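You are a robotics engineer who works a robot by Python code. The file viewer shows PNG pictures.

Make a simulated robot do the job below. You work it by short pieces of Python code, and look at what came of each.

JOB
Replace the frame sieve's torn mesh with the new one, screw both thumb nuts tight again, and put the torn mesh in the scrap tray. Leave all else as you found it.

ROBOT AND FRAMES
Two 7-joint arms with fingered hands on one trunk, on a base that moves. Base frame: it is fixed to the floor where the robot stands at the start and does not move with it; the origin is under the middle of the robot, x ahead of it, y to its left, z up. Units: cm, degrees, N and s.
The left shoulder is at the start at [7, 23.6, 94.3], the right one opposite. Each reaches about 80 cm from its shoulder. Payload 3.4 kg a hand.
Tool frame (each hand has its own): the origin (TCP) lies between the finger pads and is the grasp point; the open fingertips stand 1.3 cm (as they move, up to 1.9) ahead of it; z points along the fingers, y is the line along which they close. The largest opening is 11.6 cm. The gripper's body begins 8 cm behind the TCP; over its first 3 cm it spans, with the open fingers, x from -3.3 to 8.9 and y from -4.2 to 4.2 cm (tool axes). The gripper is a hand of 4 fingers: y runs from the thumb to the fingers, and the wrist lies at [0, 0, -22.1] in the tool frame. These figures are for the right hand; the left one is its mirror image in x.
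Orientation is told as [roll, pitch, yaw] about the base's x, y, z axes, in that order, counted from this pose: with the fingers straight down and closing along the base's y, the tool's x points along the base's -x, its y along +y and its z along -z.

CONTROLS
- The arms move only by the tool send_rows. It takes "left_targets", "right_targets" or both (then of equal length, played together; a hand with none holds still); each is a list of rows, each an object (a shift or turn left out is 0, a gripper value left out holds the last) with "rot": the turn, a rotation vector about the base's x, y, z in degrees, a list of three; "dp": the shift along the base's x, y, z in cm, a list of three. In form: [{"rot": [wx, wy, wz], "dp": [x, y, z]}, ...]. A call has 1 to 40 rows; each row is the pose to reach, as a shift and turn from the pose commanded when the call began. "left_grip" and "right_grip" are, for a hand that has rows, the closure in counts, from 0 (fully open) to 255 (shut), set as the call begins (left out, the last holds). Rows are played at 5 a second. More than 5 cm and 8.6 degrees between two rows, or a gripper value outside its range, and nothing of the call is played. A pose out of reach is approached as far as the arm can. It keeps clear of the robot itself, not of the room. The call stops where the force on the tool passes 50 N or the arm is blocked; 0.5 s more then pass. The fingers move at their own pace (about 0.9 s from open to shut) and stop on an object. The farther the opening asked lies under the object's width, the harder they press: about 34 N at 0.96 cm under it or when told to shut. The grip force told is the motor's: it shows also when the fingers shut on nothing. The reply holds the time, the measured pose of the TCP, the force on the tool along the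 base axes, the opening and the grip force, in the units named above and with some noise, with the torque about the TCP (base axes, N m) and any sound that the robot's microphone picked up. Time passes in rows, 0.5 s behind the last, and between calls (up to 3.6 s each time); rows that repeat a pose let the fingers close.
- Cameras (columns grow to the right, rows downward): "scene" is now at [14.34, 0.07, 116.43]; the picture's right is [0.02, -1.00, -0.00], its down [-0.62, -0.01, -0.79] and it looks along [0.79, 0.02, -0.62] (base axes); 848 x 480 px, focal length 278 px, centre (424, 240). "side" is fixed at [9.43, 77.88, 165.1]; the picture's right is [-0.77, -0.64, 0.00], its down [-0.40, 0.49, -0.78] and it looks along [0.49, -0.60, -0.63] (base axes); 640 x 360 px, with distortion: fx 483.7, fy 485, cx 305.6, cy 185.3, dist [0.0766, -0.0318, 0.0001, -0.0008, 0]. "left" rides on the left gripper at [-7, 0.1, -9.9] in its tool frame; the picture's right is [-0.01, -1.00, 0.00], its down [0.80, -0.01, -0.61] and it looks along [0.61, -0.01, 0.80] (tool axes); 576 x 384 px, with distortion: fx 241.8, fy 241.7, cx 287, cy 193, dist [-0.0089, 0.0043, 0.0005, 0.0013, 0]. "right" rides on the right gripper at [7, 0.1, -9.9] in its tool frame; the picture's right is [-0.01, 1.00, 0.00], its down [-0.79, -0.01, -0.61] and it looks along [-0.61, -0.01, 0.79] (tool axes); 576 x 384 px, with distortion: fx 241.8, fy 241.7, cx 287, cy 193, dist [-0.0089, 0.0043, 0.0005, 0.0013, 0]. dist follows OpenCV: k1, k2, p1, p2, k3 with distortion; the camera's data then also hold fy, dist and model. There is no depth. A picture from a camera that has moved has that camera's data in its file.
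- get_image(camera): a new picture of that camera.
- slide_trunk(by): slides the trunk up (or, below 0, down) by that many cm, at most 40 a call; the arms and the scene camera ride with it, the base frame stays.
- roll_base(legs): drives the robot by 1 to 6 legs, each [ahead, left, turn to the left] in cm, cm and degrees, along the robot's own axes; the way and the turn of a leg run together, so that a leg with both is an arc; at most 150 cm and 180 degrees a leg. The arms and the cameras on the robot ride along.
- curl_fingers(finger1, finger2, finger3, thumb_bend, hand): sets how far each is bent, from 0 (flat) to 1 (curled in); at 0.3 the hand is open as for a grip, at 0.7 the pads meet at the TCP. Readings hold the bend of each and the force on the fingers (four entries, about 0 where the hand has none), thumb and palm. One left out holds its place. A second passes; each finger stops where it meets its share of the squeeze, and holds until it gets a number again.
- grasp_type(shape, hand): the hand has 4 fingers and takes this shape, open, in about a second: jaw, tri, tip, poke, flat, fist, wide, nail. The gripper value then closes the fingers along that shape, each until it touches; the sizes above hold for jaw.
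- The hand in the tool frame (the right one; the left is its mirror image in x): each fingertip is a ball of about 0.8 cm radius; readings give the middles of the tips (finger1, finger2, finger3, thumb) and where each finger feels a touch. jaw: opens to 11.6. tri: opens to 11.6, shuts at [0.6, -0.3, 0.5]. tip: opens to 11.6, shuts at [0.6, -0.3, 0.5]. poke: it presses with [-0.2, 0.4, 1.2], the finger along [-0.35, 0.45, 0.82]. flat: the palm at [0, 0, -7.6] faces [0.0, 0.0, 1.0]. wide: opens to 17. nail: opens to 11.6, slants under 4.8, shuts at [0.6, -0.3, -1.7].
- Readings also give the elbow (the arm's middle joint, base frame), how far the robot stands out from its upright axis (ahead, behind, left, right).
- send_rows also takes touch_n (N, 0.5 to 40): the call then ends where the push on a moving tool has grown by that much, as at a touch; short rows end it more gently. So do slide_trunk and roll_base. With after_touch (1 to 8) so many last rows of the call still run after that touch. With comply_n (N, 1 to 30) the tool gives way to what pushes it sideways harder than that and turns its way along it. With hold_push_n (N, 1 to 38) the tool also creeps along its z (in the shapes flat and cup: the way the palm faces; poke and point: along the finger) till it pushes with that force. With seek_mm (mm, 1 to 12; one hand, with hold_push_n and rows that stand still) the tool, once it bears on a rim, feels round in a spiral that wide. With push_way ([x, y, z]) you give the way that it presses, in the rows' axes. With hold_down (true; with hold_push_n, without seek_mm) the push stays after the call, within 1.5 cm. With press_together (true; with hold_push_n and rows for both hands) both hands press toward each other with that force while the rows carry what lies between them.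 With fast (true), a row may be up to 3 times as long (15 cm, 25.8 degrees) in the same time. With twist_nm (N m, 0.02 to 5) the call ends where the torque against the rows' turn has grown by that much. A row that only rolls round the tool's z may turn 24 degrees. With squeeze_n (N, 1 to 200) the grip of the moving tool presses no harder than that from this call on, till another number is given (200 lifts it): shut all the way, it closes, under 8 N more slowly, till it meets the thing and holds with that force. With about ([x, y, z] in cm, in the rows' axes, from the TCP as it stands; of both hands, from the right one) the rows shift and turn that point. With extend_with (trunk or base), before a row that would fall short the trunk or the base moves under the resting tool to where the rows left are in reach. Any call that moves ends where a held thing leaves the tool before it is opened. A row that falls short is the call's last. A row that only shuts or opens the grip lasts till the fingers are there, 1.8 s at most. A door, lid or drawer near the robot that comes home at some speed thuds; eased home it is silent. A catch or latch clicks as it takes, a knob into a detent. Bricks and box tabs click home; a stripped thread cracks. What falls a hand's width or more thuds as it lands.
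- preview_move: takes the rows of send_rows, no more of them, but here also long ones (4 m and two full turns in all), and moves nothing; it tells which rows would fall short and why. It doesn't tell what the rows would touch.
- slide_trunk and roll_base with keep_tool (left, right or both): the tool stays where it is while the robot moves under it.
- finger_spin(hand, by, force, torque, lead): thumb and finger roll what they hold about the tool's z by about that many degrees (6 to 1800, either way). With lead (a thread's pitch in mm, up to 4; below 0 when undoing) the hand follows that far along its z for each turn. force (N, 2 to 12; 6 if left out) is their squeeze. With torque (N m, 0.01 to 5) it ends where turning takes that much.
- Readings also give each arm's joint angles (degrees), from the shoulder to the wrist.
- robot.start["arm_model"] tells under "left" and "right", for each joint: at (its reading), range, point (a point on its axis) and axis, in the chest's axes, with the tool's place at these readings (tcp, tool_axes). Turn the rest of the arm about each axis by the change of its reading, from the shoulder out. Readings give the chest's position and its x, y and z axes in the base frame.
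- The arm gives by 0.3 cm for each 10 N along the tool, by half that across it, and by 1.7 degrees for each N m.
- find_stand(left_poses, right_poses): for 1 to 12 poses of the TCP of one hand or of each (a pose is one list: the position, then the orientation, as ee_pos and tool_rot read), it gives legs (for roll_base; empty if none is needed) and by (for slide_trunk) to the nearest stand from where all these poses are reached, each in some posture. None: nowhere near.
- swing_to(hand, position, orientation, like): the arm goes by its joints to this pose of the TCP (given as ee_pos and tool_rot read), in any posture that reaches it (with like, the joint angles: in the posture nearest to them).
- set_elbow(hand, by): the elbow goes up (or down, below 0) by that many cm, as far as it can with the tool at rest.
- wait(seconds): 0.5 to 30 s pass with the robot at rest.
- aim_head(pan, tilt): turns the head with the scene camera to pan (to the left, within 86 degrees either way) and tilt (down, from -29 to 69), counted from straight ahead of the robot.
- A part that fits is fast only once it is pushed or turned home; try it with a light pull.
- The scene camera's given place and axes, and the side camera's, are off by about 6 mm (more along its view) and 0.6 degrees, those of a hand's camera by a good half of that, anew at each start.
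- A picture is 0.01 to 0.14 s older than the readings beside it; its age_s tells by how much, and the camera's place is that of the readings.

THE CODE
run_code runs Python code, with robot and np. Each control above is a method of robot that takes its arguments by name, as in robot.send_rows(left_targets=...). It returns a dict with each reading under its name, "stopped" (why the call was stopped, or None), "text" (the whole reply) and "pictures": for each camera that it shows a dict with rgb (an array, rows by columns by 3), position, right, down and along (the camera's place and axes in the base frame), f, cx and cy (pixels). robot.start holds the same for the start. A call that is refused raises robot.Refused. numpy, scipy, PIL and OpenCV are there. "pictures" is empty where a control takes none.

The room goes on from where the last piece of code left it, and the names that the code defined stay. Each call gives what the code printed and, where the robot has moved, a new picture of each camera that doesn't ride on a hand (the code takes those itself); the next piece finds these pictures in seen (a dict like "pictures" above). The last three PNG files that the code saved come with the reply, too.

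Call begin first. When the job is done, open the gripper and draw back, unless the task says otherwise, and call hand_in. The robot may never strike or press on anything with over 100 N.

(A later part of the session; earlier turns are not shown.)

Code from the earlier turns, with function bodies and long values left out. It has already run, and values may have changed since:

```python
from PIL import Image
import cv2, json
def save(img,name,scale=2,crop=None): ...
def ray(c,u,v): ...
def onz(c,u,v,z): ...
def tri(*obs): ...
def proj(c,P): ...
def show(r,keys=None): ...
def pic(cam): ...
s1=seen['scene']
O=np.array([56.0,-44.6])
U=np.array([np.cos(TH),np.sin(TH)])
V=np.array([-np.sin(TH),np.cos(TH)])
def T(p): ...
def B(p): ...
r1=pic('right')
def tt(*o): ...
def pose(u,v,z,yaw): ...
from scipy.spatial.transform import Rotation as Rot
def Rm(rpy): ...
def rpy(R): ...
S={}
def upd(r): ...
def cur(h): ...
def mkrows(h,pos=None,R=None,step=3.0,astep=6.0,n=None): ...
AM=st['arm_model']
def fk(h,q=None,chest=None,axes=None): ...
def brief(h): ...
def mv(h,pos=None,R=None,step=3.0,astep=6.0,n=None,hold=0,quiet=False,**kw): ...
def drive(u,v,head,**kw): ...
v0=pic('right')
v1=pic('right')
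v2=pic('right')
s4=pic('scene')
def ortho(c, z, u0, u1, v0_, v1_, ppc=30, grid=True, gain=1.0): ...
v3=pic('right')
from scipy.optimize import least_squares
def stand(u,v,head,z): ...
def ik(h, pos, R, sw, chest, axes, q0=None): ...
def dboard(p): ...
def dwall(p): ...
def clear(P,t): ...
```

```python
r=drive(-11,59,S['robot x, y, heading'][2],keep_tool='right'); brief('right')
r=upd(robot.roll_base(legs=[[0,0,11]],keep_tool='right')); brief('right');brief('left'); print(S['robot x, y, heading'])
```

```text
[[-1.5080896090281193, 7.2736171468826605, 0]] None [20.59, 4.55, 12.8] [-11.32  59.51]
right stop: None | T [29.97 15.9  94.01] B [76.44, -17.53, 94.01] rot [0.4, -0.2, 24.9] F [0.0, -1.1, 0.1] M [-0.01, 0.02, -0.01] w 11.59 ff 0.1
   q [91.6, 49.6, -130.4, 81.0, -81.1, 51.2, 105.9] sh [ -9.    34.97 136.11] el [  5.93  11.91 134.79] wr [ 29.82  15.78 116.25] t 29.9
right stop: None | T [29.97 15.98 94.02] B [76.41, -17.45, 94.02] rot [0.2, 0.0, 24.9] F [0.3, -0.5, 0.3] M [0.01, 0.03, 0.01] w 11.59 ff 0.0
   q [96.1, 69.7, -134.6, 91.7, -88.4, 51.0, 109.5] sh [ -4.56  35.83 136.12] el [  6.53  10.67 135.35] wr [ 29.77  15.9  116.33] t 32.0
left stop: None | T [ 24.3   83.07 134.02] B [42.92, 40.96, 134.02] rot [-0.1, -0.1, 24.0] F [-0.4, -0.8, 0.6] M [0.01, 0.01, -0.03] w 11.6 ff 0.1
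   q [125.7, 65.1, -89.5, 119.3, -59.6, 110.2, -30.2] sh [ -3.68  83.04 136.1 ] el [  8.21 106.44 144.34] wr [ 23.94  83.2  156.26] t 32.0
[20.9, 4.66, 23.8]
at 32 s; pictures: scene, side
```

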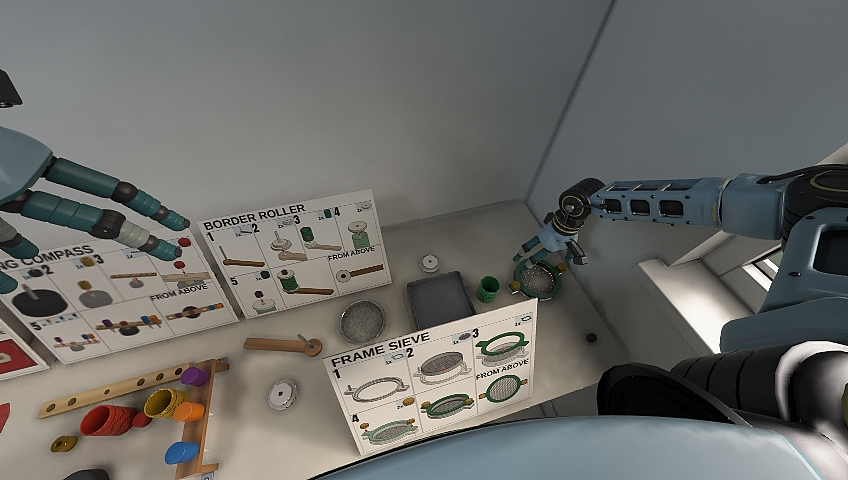

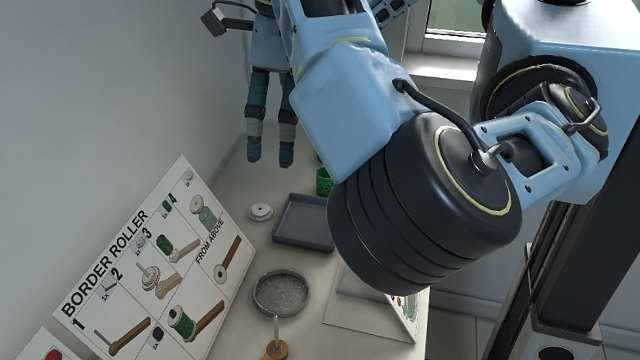

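```python
upd(robot.aim_head(pan=-35,tilt=55))
r=mv('right',B([22,16,88]),Rm([0,0,25]))
v4=pic('right')
r=mv('right',B([17,14,84]),Rm([0,0,25]))
v5=pic('right');save(v5,'a.png',2);save(v5,'b.png',5,(140,170,420,345))
```

```text
right stop: None | T [22.03 15.9  87.98] B [69.25, -20.88, 87.98] rot [0.2, -0.1, 24.9] F [0.3, 0.4, 0.4] M [-0.01, -0.01, 0.01] w 11.59 ff 0.0
   q [79.4, 77.9, -127.7, 98.9, -102.7, 43.0, 116.1] sh [ -4.53  35.96 136.04] el [  2.46   9.55 132.87] wr [ 21.92  16.03 110.32] t 34.5
right stop: None | T [17.06 14.21 84.03] B [65.46, -24.51, 84.03] rot [-0.1, 0.4, 24.9] F [0.1, 0.0, 0.2] M [-0.04, 0.03, 0.0] w 11.59 ff 0.2
   q [69.8, 79.6, -127.3, 97.3, -107.2, 34.7, 117.0] sh [ -4.65  36.03 135.92] el [  0.98   9.43 131.83] wr [ 16.91  14.47 106.33] t 36.4
at 36 s; pictures: scene, side, a.png, b.png
```

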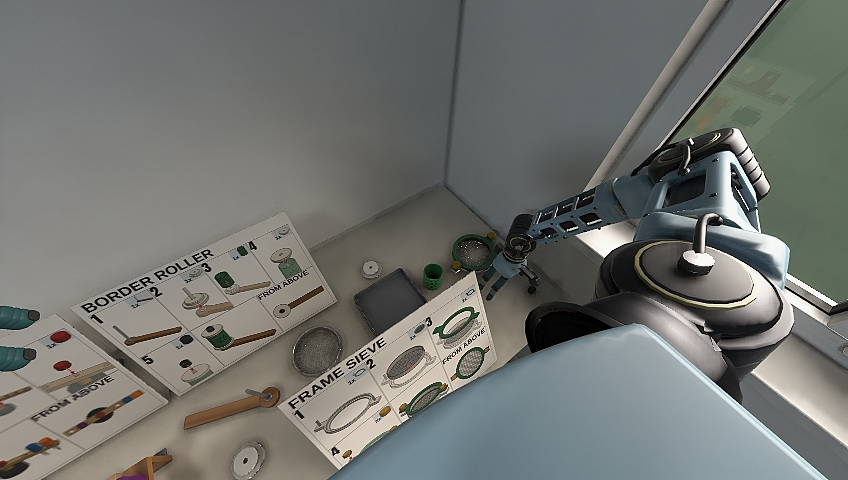

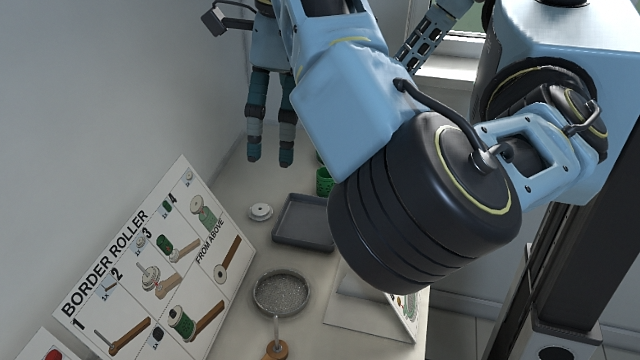

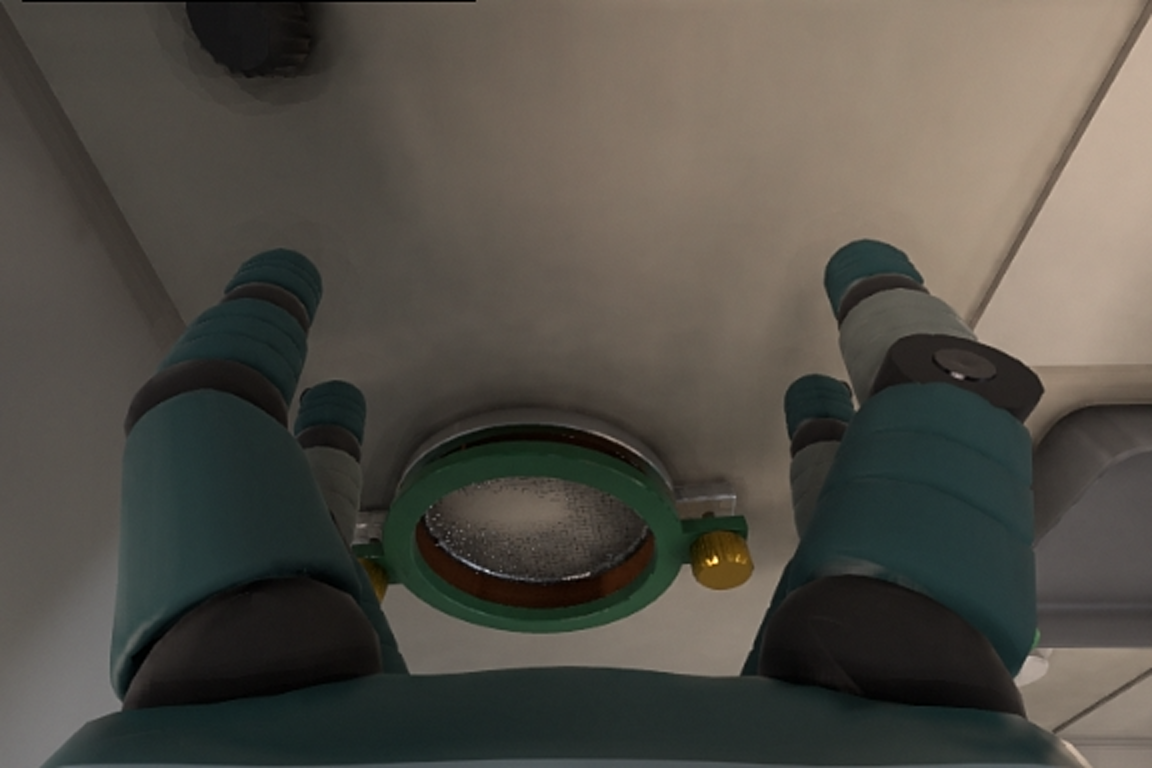

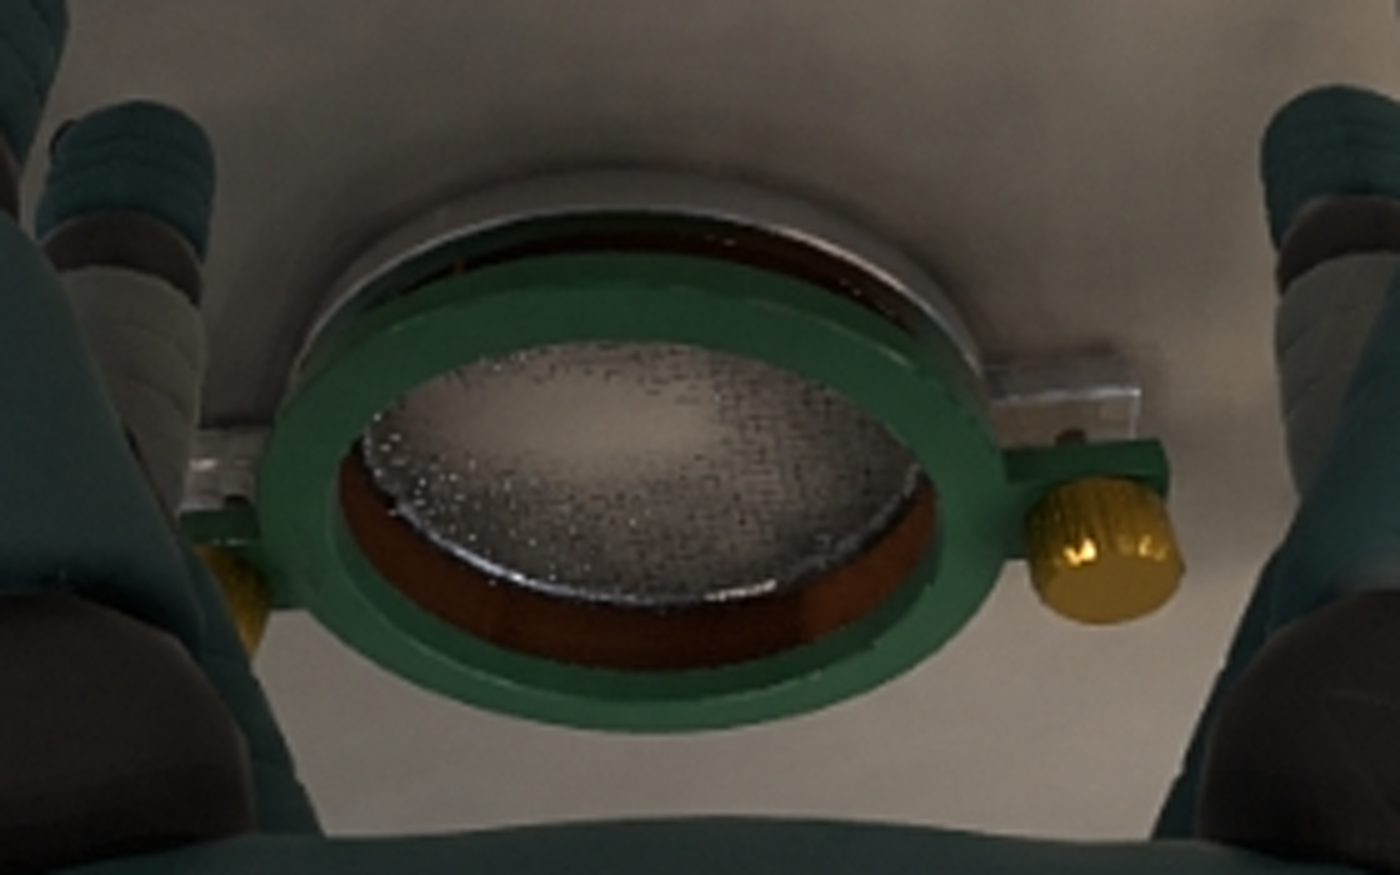

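```python
def cp(x,y,s,ox=0,oy=0): return (x+0.5)/s-0.5+ox,(y+0.5)/s-0.5+oy
print('nut top',tt((v5,*cp(1108,585,5,140,170)),(v3,*cp(673,189,2)),(v2,*cp(652,151,2))))
print('green lug top corner',tt((v5,*cp(1168,472,5,140,170)),(v3,*cp(697,151,2)),(v2,*cp(878,305,5,160,0))))
def atu(c,x,y,u):
    o,d=ray(c,x,y);oT=T(o);dT=np.array([d[:2]@U,d[:2]@V,d[2]]);return oT+dT*(u-oT[0])/dT[0]
for nm,p in dict(bb=(1130,355),bt=(1138,392),gb=(1158,440),gt=(1168,472)).items(): print(nm,atu(v5,*cp(*p,5,140,170),27.6))
views=[]
for (u,v,z,yaw) in[(26,15,90,25),(30,14,92,70),(30,17,90,115),(32,16,92,160)]:
    r=mv('right',B([u,v,z]),Rm([0,0,yaw]),hold=1)
    c=pic('right');c['tcp']=cur('right');views.append(c)
def grid(ims,name,scale=1.2):
    ims=[i['rgb'] if isinstance(i,dict) else i for i in ims]
    while len(ims)%2: ims.append(np.zeros_like(ims[0]))
    save(np.vstack([np.hstack(ims[i:i+2]) for i in range(0,len(ims),2)]),name,scale)
grid(views,'a.png')
```

```text
nut top (array([28.84, 20.36, 82.36]), [0.03, 0.1, 0.11])
green lug top corner (array([27.61, 21.5 , 80.98]), [0.05, 0.09, 0.11])
bb [27.6  21.58 78.33]
bt [27.6  21.5  79.22]
gb [27.6  21.56 80.31]
gt [27.6  21.55 80.99]
right stop: None | T [25.97 14.93 89.9 ] B [73.23, -20.09, 89.9] rot [0.0, -0.2, 25.4] F [-0.8, 0.0, -0.1] M [0.01, 0.01, 0.01] w 11.59 ff 0.1
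   q [76.9, 75.9, -118.8, 93.6, -97.4, 48.6, 109.8] sh [ -4.63  36.03 135.92] el [  3.42   9.96 132.53] wr [ 25.65  15.09 112.3 ] t 37.9
right stop: None | T [29.99 13.93 92.04] B [77.29, -19.3, 92.04] rot [0.1, 0.1, 70.0] F [0.4, -0.3, 0.1] M [0.02, -0.02, 0.01] w 11.59 ff 0.2
   q [77.9, 71.8, -114.6, 86.4, -92.0, 53.8, 60.0] sh [ -4.6   36.04 135.92] el [  5.43  10.67 132.46] wr [ 29.76  14.21 114.43] t 40.0
right stop: None | T [30.03 17.12 90.1 ] B [75.98, -16.39, 90.1] rot [-0.2, 0.1, 114.7] F [0.0, 1.0, 0.4] M [0.02, -0.02, -0.01] w 11.59 ff 0.1
   q [77.3, 68.1, -117.5, 88.2, -95.0, 50.5, 22.4] sh [ -4.44  35.9  135.78] el [  7.05  11.24 131.75] wr [ 29.77  17.25 112.32] t 42.0
right stop: None | T [32.03 15.81 92.08] B [78.35, -16.73, 92.08] rot [0.2, -0.4, 160.0] F [0.1, 0.7, 0.9] M [-0.03, 0.02, 0.01] w 11.59 ff 0.1
   q [78.0, 67.1, -114.2, 84.0, -91.2, 54.7, -27.9] sh [ -4.43  35.89 135.78] el [  7.62  11.47 131.94] wr [ 32.01  16.04 114.23] t 44.0
at 44 s; pictures: scene, side, a.png
```

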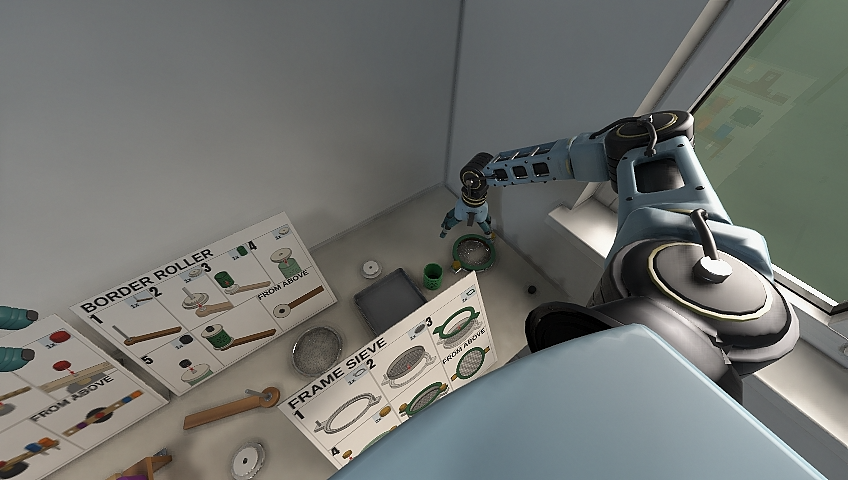

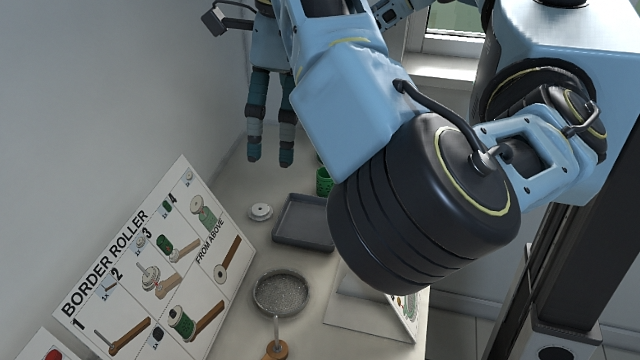

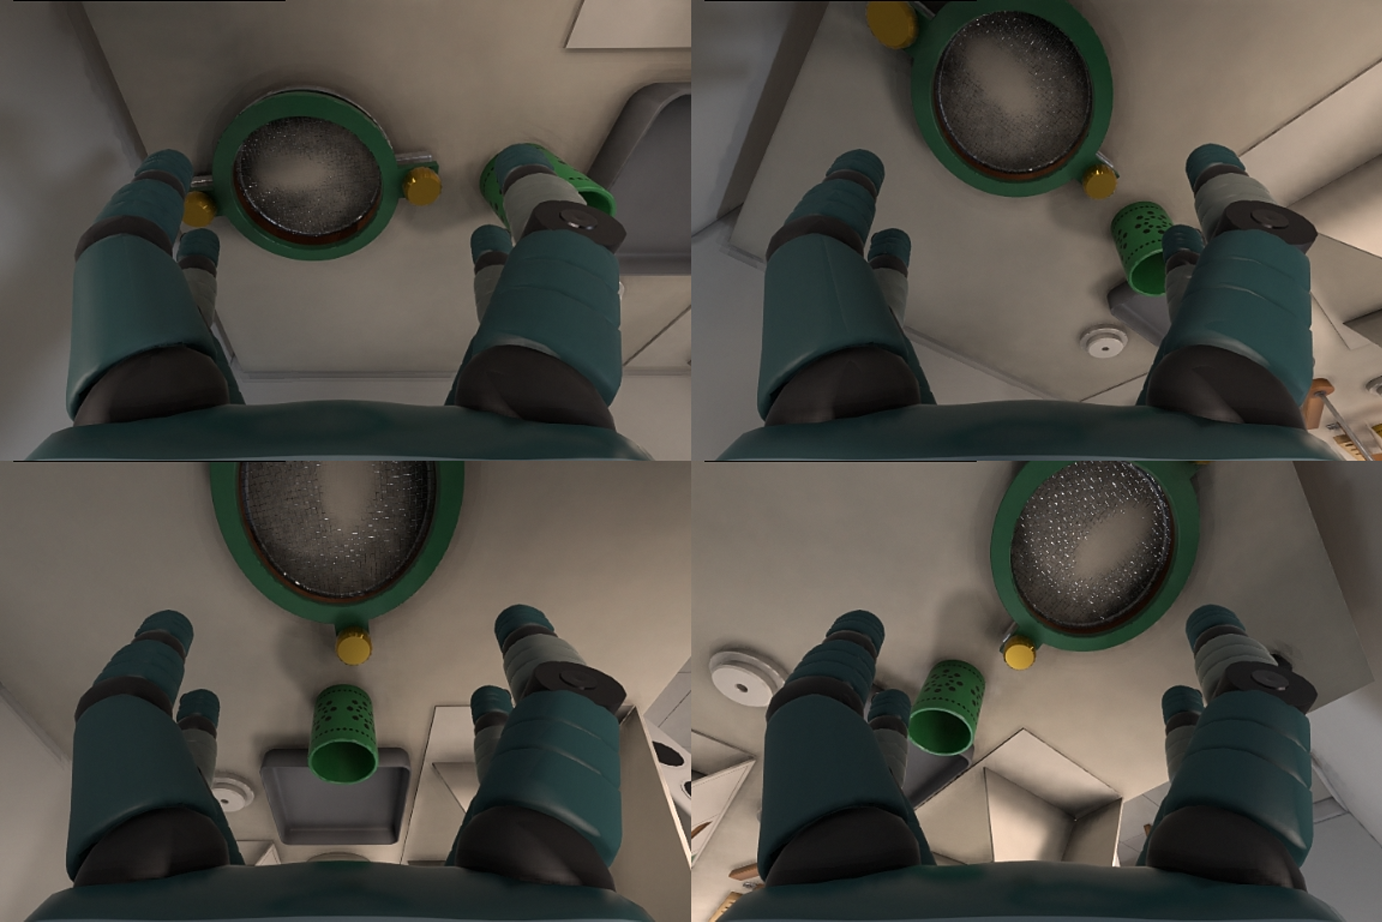

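```python
for (u,v,z,yaw) in[(33,14,90,205),(31,14,92,250),(30,12,92,285)]:
    r=mv('right',B([u,v,z]),Rm([0,0,yaw]),hold=1)
    c=pic('right');c['tcp']=cur('right');views.append(c)
grid(views[4:],'a.png')
```

```text
right stop: None | T [32.94 14.23 89.87] B [79.84, -17.78, 89.87] rot [-0.2, -0.1, -154.7] F [1.0, -0.2, 0.2] M [0.0, 0.03, 0.02] w 11.59 ff 0.1
   q [73.7, 63.3, -113.1, 74.8, -86.9, 51.7, -79.5] sh [ -4.4   35.93 136.1 ] el [  8.89  12.41 130.92] wr [ 32.91  14.15 112.23] t 46.0
right stop: None | T [30.76 13.95 92.09] B [77.98, -18.96, 92.09] rot [0.0, 0.0, -110.1] F [-0.2, -0.3, 0.7] M [-0.01, -0.03, 0.01] w 11.59 ff 0.0
   q [77.6, 69.7, -114.8, 83.7, -90.6, 53.1, -120.9] sh [ -4.54  35.85 136.26] el [  6.37  10.88 132.54] wr [ 30.66  14.01 114.39] t 48.1
right stop: None | T [30.24 12.01 91.92] B [78.33, -20.94, 91.92] rot [-0.2, 0.3, -75.3] F [-0.4, 0.5, 0.0] M [0.01, 0.03, -0.01] w 11.59 ff 0.1
   q [75.8, 71.4, -112.9, 81.8, -89.1, 53.4, -159.9] sh [ -4.52  35.84 136.26] el [  5.6   10.56 132.44] wr [ 30.1   11.99 114.34] t 49.9
at 50 s; pictures: scene, side, a.png
```

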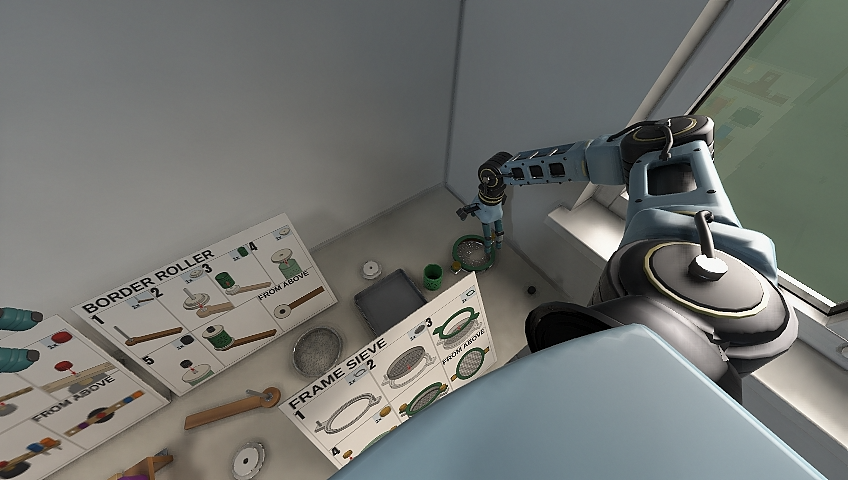

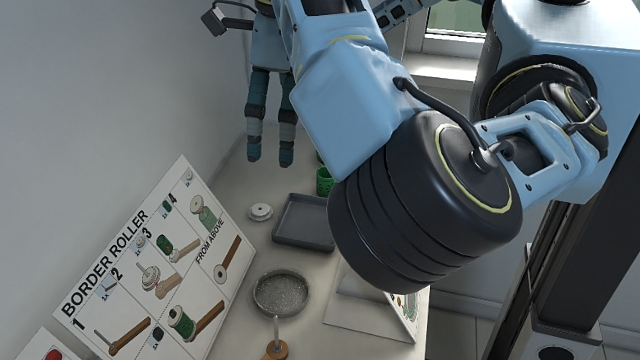

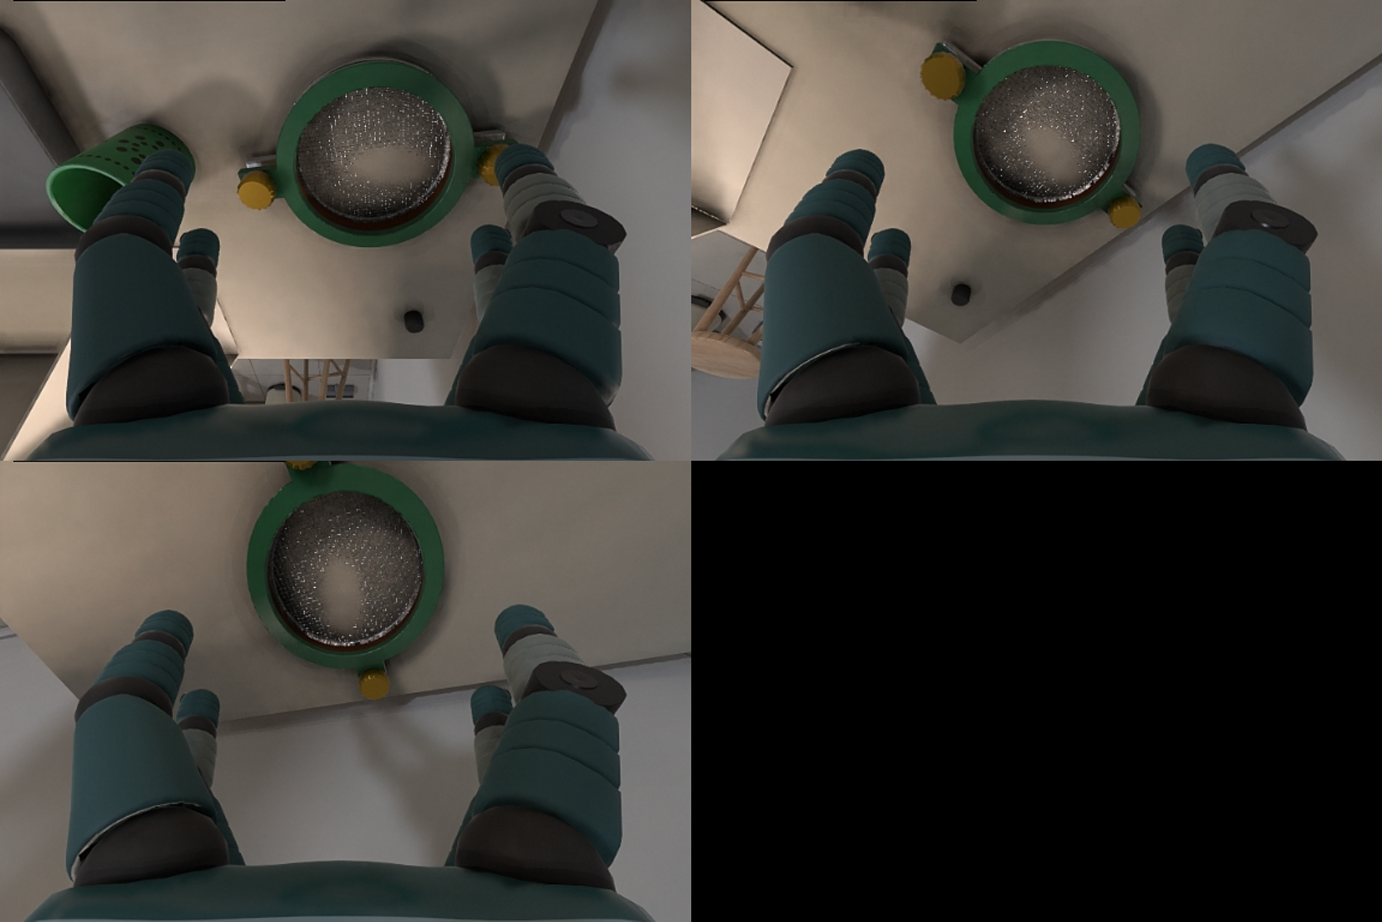

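```python
def fixcam(c,d):
    M=np.array([c['right'],c['down'],c['along']]).T
    M2=M@Rot.from_rotvec(np.radians(d[3:6])).as_matrix()
    o=dict(c);o['position']=np.array(c['position'])+M@d[:3];o['right'],o['down'],o['along']=M2.T;return o
def circ(c,r,z,n=72):
    a=np.linspace(0,2*np.pi,n,endpoint=False);p=B([c[0],c[1]])
    return np.stack([p[0]+r*np.cos(a),p[1]+r*np.sin(a),np.full(n,z)],1)
def upmask(c,kind,s=4):
    a=cv2.resize(np.ascontiguousarray(c['rgb']),None,fx=s,fy=s,interpolation=cv2.INTER_CUBIC).astype(float)
    a=cv2.GaussianBlur(a,(0,0),1.5)
    R_,G_,B_=a[...,0],a[...,1],a[...,2]
    if kind=='nut': m=(R_>G_)&(B_<0.42*R_)&(G_>0.55*R_)&(R_>35)
    else: m=(G_>1.22*R_)&(G_>1.18*B_)&(G_>25)
    return m.astype(np.uint8)
def blob(c,kind,P,s=4,rad=25):
    m=upmask(c,kind,s);m=cv2.morphologyEx(m,cv2.MORPH_CLOSE,np.ones((5,5),np.uint8))
    px=proj(c,P)[0]
    cs,_=cv2.findContours(m,cv2.RETR_EXTERNAL,cv2.CHAIN_APPROX_NONE)
    best=None
    for k in cs:
        if cv2.contourArea(k)<600: continue
        p=(k[:,0]+0.5)/s-0.5
        if np.linalg.norm(p.mean(0)-px)<rad and (best is None or len(p)>len(best)): best=p
    return best
ANG=np.linspace(0,2*np.pi,16,endpoint=False);DIR=np.stack([np.cos(ANG),np.sin(ANG)],1)
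def sup(p): return (p@DIR.T).max(0)
allv=[v1,v2,v3,v4,v5]+views
obs=[]
for i,c in enumerate(allv):
    for j,P in enumerate([[28.9,20.4,81.8],[31,3.6,81.8]]):
        b=blob(c,'nut',B(P))
        if b is None: continue
        mod=proj(c,np.vstack([circ(P,1.15,81),circ(P,1.15,82.4)]))
        e=sup(b)-sup(mod);w=e[:8]+e[8:]
        ok=np.abs(w).max()<3 and b[:,1].min()>3
        print(i,j,ok,w.round(1),((e[:8]-e[8:])/2)[[0,4]])
        if ok: obs.append((i,j,sup(b)))
```

```text
0 0 True [ 0.6  0.6  0.1 -0.5 -0.6  0.   0.5  1. ] [-0.98 -0.73]
0 1 True [-1.4  0.5  1.9  1.3 -0.7 -0.6 -0.7 -1.4] [ 1.08 -2.27]
1 0 True [ 0.2 -0.3 -0.8 -0.8 -0.8  0.1  2.6  1.7] [-0.9   1.01]
1 1 True [-1.6 -0.1  2.   0.9 -0.9 -0.9 -1.3 -2. ] [ 1.66 -0.94]
2 0 True [ 0.6  0.1 -0.7 -1.  -0.8 -0.   2.4  2.1] [-0.26 -1.06]
2 1 False [-2.2 -0.2  1.6  0.4 -0.9 -2.  -2.8 -3.3] [ 2.07 -3.27]
3 0 True [-0.1 -2.3 -1.  -0.4 -0.7 -0.4 -0.3  1. ] [-0.53 -0.93]
4 0 False [-0.6 -3.8 -2.4 -0.9 -0.5 -0.9 -0.9  0.7] [ 0.56 -0.62]
4 1 False [-18.5  -9.6  -8.4  -7.5  -8.5 -14.1 -23.4 -25.7] [12.   -5.19]
5 0 True [ 0.1 -1.7 -0.8 -0.9 -1.4 -1.  -0.1  2.1] [-0.91 -0.41]
5 1 False [-6.8 -3.5 -0.4 -1.1 -0.7 -0.8 -3.7 -5.9] [ 4.59 -2.83]
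6 0 False [-0.9 -1.7 -3.2 -1.5 -1.  -0.7 -0.2  1.5] [-4.17 -2.83]
6 1 False [-2.3 -0.9 -0.6 -0.4 -3.2 -1.  -1.  -1.2] [-1.04  0.52]
7 0 False [ 1.8  0.2 -0.8 -2.9 -3.2 -0.5  0.   1. ] [-6.15 -3.46]
8 0 True [ 1.9  0.3 -0.9 -0.9 -0.7 -2.1 -1.2  1.2] [-3.52 -8.07]
9 0 False [ 0.7  3.4  0.7 -0.2  0.9  0.8 -0.7 -0.9] [-3.55 -8.96]
9 1 False [-16.1 -16.6  -7.7  -1.8  -0.1   0.2  -1.2  -8.2] [-8.91 -7.71]
10 0 False [ 0.3  2.2  4.2  4.2  1.2  0.4 -0.4 -0.3] [ -0.06 -11.67]
10 1 True [-0.5 -1.5 -3.  -2.9 -1.1  0.1 -0.3  1.5] [-0.79 -7.89]
11 0 False [-14.6 -20.4 -29.7 -37.3 -41.8 -33.4 -22.7 -15.3] [ 6.22 14.08]
11 1 False [ 0.5 -0.5 -1.6 -3.  -2.8 -1.1 -0.5  0.2] [ 0.4 -5.6]
at 50 s; pictures: none, as the robot has not moved
```

```python
obs=[];robs=[]
for i,c in enumerate(allv):
    for j,P in enumerate([[28.9,20.4,81.8],[31,3.6,81.8]]):
        if (i,j) in[(4,1),(5,1),(9,1),(11,0),(6,1),(2,1)]: continue
        b=blob(c,'nut',B(P))
        if b is not None: obs.append((i,j,sup(b)))
    m=upmask(c,'ring');m=cv2.morphologyEx(m,cv2.MORPH_CLOSE,np.ones((5,5),np.uint8))
    cs,_=cv2.findContours(m,cv2.RETR_EXTERNAL,cv2.CHAIN_APPROX_NONE)
    p=np.vstack([(k[:,0]+0.5)/4-0.5 for k in cs if len(k)>300])[::12]
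    p=p[p[:,1]>4]
    W=np.array([T(onz(c,a,b,80.7)) for a,b in p]);d=W[:,:2]-[29.95,12]
    rr=np.linalg.norm(d,axis=1);ang=np.abs(d@np.array([-0.12,0.993]))/rr
    robs.append(p[(np.abs(rr-6.8)<0.85)&(ang<0.9)])
def hull_d(pts,mod):
    h=cv2.convexHull(mod.astype(np.float32),returnPoints=False)[:,0];h=mod[h]
    e=np.roll(h,-1,0)-h;n=np.stack([e[:,1],-e[:,0]],1);n/=np.linalg.norm(n,axis=1)[:,None]+1e-9
    if ((h.mean(0)-h)*n).sum()>0:n=-n
    return (pts@n.T-(h*n).sum(1)).max(1)
def res(x):
    out=[];cs=[]
    for i,c in enumerate(allv):
        cs.append(fixcam(c,x[:6]+np.r_[0,0,0,x[18+3*i:21+3*i]]))
    for i,j,sp in obs:
        P=x[6+2*j:8+2*j]
        out+=list(sp-sup(proj(cs[i],np.vstack([circ(P,x[10],x[11]),circ(P,x[10],x[12])]))))
    for i,p in enumerate(robs):
        if len(p): out+=list(0.5*hull_d(p,proj(cs[i],np.vstack([circ(x[13:15],x[15],x[16]),circ(x[13:15],x[15],x[17])]))))
    out+=list(x[18:]/0.05)+list(x[:3]/0.5)+list(x[3:6]/0.5)
    return np.array(out)
x0=np.r_[np.zeros(6),28.9,20.4,31,3.6,1.15,81,82.4,30,12,6.8,80.3,81,np.zeros(3*len(allv))]
sol=least_squares(res,x0,loss='soft_l1',f_scale=0.5,max_nfev=30)
x=sol.x;print('cam',x[:6]);print('nuts',x[6:13],np.linalg.norm(x[6:8]-x[8:10]),(x[6:8]+x[8:10])/2);print('ring',x[13:18]);print(x[18:].reshape(-1,3).T,np.median(np.abs(sol.fun)))
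CAL={'right':x[:6].copy()}
```

```text
cam [ 0.06  0.46  0.13 -0.13 -0.04  0.31]
nuts [29.35 20.4  31.12  3.96  1.19 81.49 82.44] 16.53048049779467 [30.23 12.18]
ring [30.25 12.16  6.82 80.46 81.19]
[[-0.01  0.29 -0.05 -0.03  0.01  0.05 -0.11  0.08 -0.01  0.   -0.12  0.06]
 [ 0.01 -0.   -0.03  0.   -0.05  0.03  0.04 -0.01 -0.15  0.01  0.02 -0.  ]
 [-0.   -0.   -0.01  0.    0.01  0.    0.01 -0.01 -0.02  0.    0.03 -0.  ]] 0.1312187794630404
at 50 s; pictures: none, as the robot has not moved
```

```python
def cam(h='right'):
    c=fixcam(pic(h),CAL.get(h,np.zeros(6)));c['tcp']=cur(h);return c
def yaw_to(h,yaw_from,yaw_to_,pos=None,**kw):
    # long turns in pieces
    n=max(1,int(np.ceil(abs(yaw_to_-yaw_from)/100)))
    for i in range(n):
        r=mv(h,pos,Rm([0,0,yaw_from+(yaw_to_-yaw_from)*(i+1)/n]),astep=8,quiet=i<n-1,**kw)
    return r
yaw_to('right',285,121,B([32,16,92]))
c=cam();p,R=cur('right')
def overlay(c,ptsets,name,s=2,crop=None,gain=1.0):
    a=np.clip(c['rgb']*float(gain),0,255).astype(np.uint8);ox=oy=0
    if crop: a=a[crop[1]:crop[3],crop[0]:crop[2]];ox,oy=crop[:2]
    a=cv2.resize(np.ascontiguousarray(a),None,fx=s,fy=s,interpolation=cv2.INTER_CUBIC)
    cols=[(255,0,0),(0,255,255),(255,255,0),(255,0,255),(255,255,255),(0,255,0)]
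    for i,P in enumerate(ptsets):
        for u,v in proj(c,P):
            if abs(u)<3000 and abs(v)<3000: cv2.circle(a,(int(round((u-ox+0.5)*s-0.5)),int(round((v-oy+0.5)*s-0.5))),1,cols[i%6],-1)
    if name: Image.fromarray(a).save(name)
    return a
def ballpts(c,C,r=0.8):
    d=C-c['position'];d/=np.linalg.norm(d);a=np.cross(d,[0,0,1.]);a/=np.linalg.norm(a);b=np.cross(d,a)
    t=np.linspace(0,2*np.pi,24,endpoint=False);return C+r*(np.outer(np.cos(t),a)+np.outer(np.sin(t),b))
def tips(h='right'):
    p,R=cur(h);return np.array([p+R@np.array(t) for t in S[h+'_fingertips']])
overlay(c,[ballpts(c,t) for t in tips()],'a.png')
r=upd(robot.grasp_type(shape='tip',hand='right'));print(S['right_fingertips'],S['right_width'])
for g in(100,170,200):
    r=mv('right',n=1,hold=2,right_grip=g,quiet=True);print(g,S['right_fingertips'],S['right_width'],S['right_bend'])
    if g==170:
        c=cam();overlay(c,[ballpts(c,t) for t in tips()],'b.png')
```

```text
right stop: None | T [32.04 16.03 91.84] B [78.26, -16.53, 91.84] rot [0.1, 0.0, 121.0] F [0.1, 0.6, -0.8] M [-0.02, 0.02, 0.01] w 11.59 ff 0.1
   q [74.6, 67.1, -110.7, 83.6, -92.7, 54.8, 11.3] sh [ -4.55  35.87 136.24] el [  7.35  11.48 131.8 ] wr [ 31.77  16.11 114.14] t 55.3
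[[1.92, 6.56, 0.5], [-1.96, 6.62, 0.43], [-1.86, -6.59, 0.55], [1.89, -6.61, 0.51]] 11.59
100 [[1.88, 4.31, 0.39], [-1.91, 4.28, 0.44], [-1.9, -4.31, 0.4], [1.89, -4.39, 0.5]] 7.1 [0.46, 0.46, 0.46, 0.45]
170 [[1.92, 2.69, 0.53], [-1.89, 2.7, 0.46], [-1.9, -2.7, 0.5], [1.91, -2.71, 0.54]] 3.73 [0.57, 0.57, 0.57, 0.57]
200 [[1.93, 1.94, 0.44], [-1.9, 1.95, 0.56], [-1.81, -1.97, 0.53], [1.87, -2.14, 0.42]] 2.49 [0.62, 0.62, 0.62, 0.61]
at 60 s; pictures: scene, side, a.png, b.png
```

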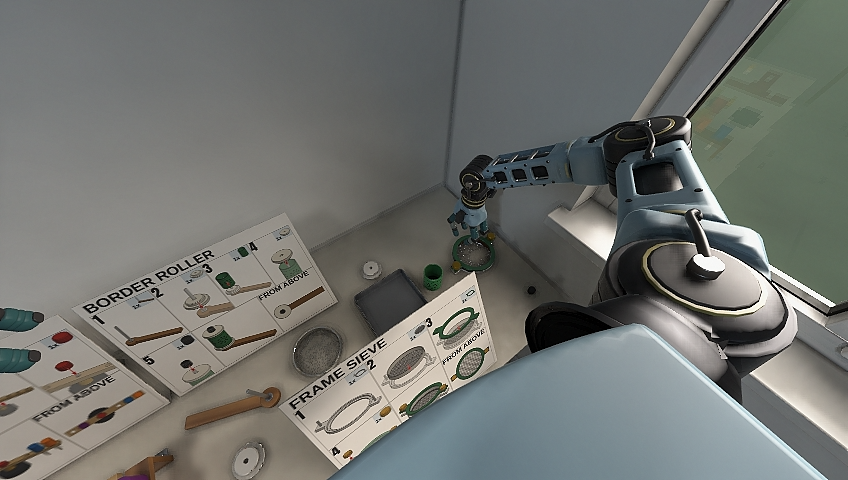

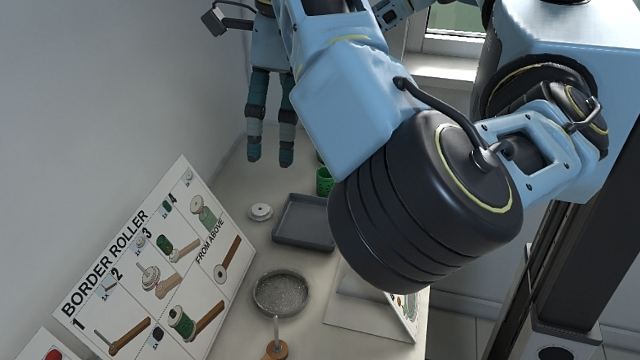

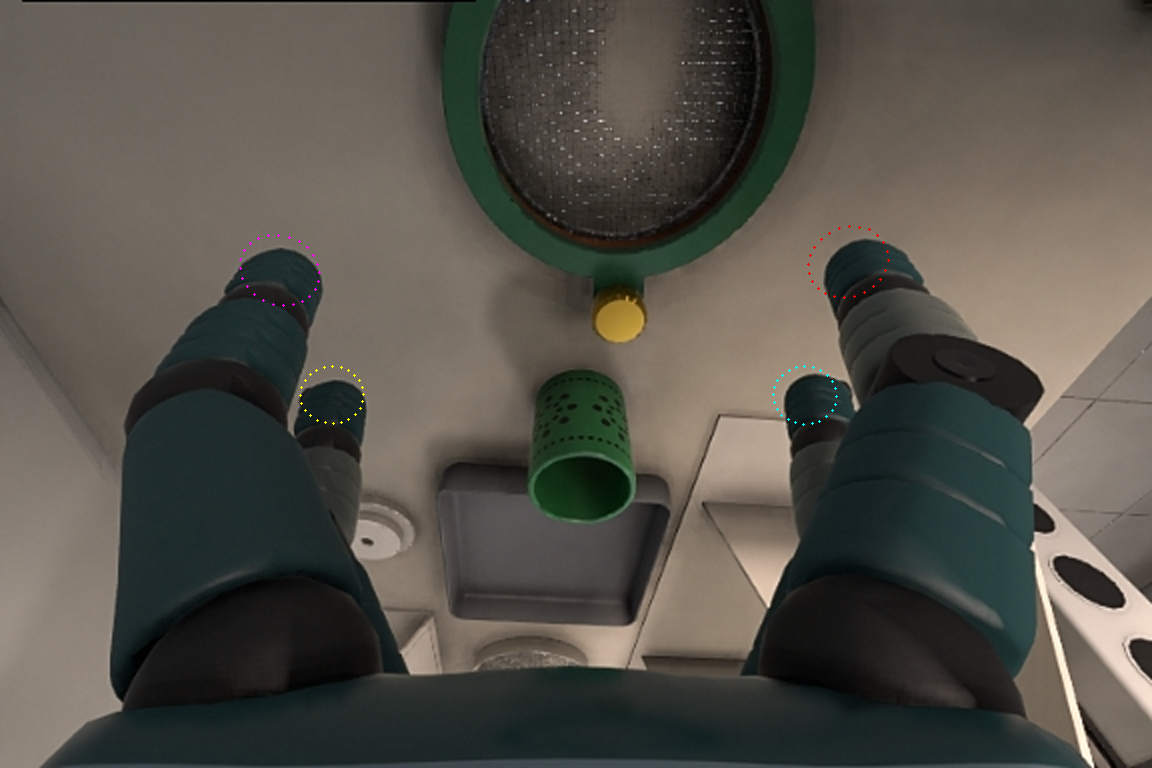

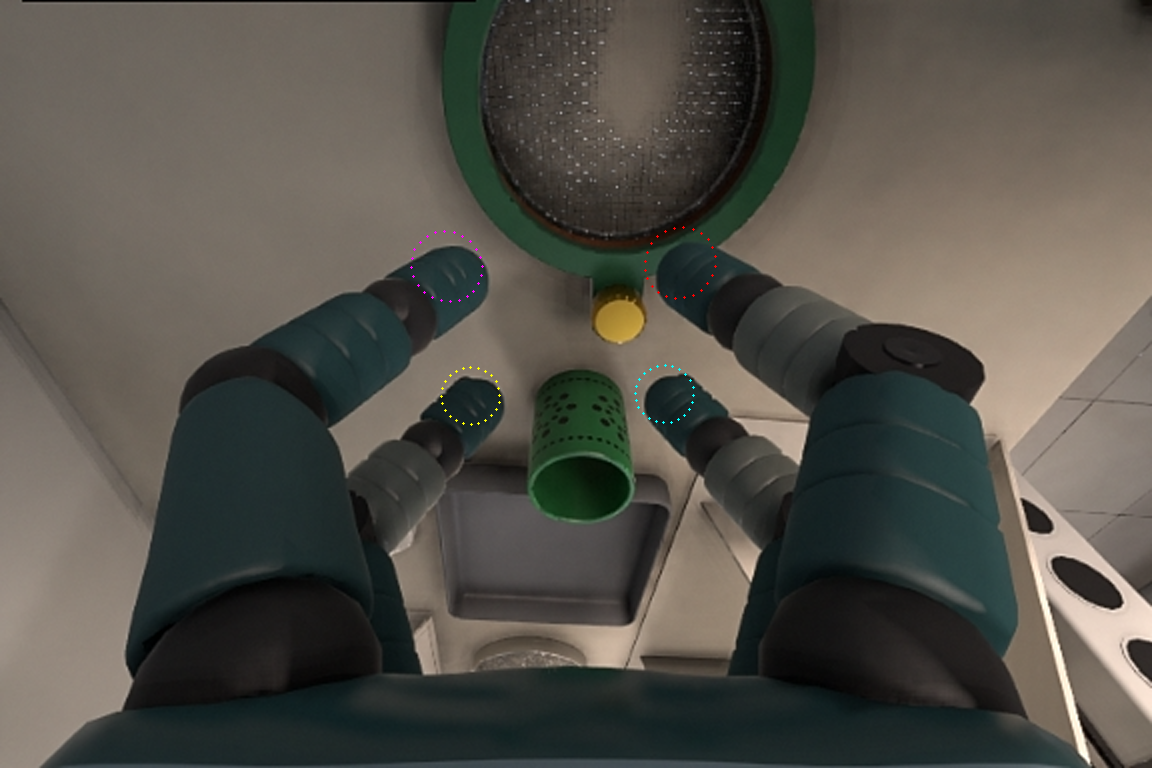

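```python
ims=[]
for g in(225,255):
    r=mv('right',n=1,hold=2,right_grip=g,quiet=True);print('tip',g,S['right_fingertips'],S['right_width'],S['right_bend'],S['right_finger forces'])
ims.append(cam())
r=upd(robot.grasp_type(shape='nail',hand='right'))
for g in(150,180,200,255):
    r=mv('right',n=1,hold=2,right_grip=g,quiet=True);print('nail',g,S['right_fingertips'],S['right_width'],S['right_bend'])
    if g==200: ims.append(cam())
r=upd(robot.grasp_type(shape='tip',hand='right'))
r=mv('right',n=1,hold=2,right_grip=180,quiet=True)
try:
    r=upd(robot.finger_spin(hand='right',by=30));print(r['text'])
except robot.Refused as e: print('refused',e)
ims.append(cam())
grid(ims,'a.png')
```

```text
tip 225 [[1.91, 1.58, 0.36], [-1.89, 1.51, 0.35], [-1.88, -1.45, 0.46], [1.94, -1.46, 0.51]] 1.41 [0.65, 0.65, 0.65, 0.65] [0.0, 0.0, 0.0, 0.0, 0.0, 0.0]
tip 255 [[1.92, 0.57, 0.41], [-1.93, 0.34, 0.4], [-1.91, -0.38, 0.4], [1.89, -0.27, 0.29]] 0.02 [0.71, 0.72, 0.72, 0.72] [0.1, 0.0, 0.0, 0.1, 0.1, 0.0]
nail 150 [[1.9, 2.79, -1.32], [-1.87, 2.71, -1.37], [-1.98, -2.81, -1.46], [1.9, -2.84, -1.35]] 4.73 [0.58, 0.58, 0.58, 0.48]
nail 180 [[1.88, 2.39, -1.7], [-1.96, 2.39, -1.72], [-1.9, -2.39, -1.7], [1.89, -2.51, -1.75]] 3.26 [0.62, 0.62, 0.62, 0.48]
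nail 200 [[1.87, 2.02, -1.74], [-1.94, 1.94, -1.78], [-1.88, -1.99, -1.8], [1.86, -1.94, -1.73]] 2.5 [0.67, 0.66, 0.66, 0.48]
nail 255 [[1.89, 0.44, -1.74], [-1.98, 0.52, -1.76], [-1.87, -0.37, -1.9], [1.93, -0.39, -1.91]] 0.0 [0.77, 0.77, 0.77, 0.56]
clock: 76.4
left_ee_pos: [42.88, 40.93, 134.03]
left_tool_rot: [-0.1, -0.1, 24.0]
left_ft_force: [0.8, -0.4, 0.4]
left_mean force: [0.05, -0.03, -0.01]
left_wrist_torque: [-0.03, 0.02, 0.03]
left_width: 11.6
left_finger_force: 0.1
left_shape: jaw
left_bend: [0.3, 0.3, 0.3, 0.3]
left_finger forces: [0.1, 0.0, 0.0, 0.0, 0.0, 0.1]
left_fingertips: [[-1.91, 6.64, 0.53], [1.99, 6.63, 0.48], [1.87, -6.62, 0.5], [-1.86, -6.6, 0.56]]
left_joint angles: [126.0, 65.2, -90.1, 119.5, -59.6, 109.9, -30.3]
left_elbow: [18.68, 55.38, 144.42]
right_ee_pos: [78.26, -16.53, 91.85]
right_tool_rot: [0.2, -0.1, 121.3]
right_ft_force: [1.7, 0.2, -0.2]
right_mean force: [-0.14, -0.06, 0.05]
right_wrist_torque: [0.0, 0.0, -0.01]
right_width: 0.02
right_finger_force: 9.0
right_shape: tip
right_bend: [0.71, 0.71, 0.71, 0.7]
right_finger forces: [0.2, 0.0, 0.0, 0.0, 0.0, 0.0]
right_fingertips: [[1.93, 0.52, 0.47], [-1.85, 0.56, 0.5], [-1.91, -0.54, 0.36], [1.85, -0.53, 0.38]]
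right_joint angles: [74.6, 67.1, -110.7, 83.6, -92.7, 54.8, 11.1]
right_elbow: [57.84, -31.15, 131.87]
trunk travel left (down, up): [-86.7, 7.3]
robot x, y, heading: [20.9, 4.65, 23.8]
stands out: [48.9, 26.3, 53.6, 54.2]
chest position: [20.97, 4.72, 136.22]
chest axes: [[0.9143, 0.4051, -0.0022], [-0.4051, 0.9143, 0.0004], [0.0022, 0.0005, 1.0]]
head pan, tilt: [-35.0, 54.9]
fingers rolled: 0.0
strokes: 0
stopped: the jaws are shut, and hold nothing
at 76 s; pictures: scene, side, a.png
```

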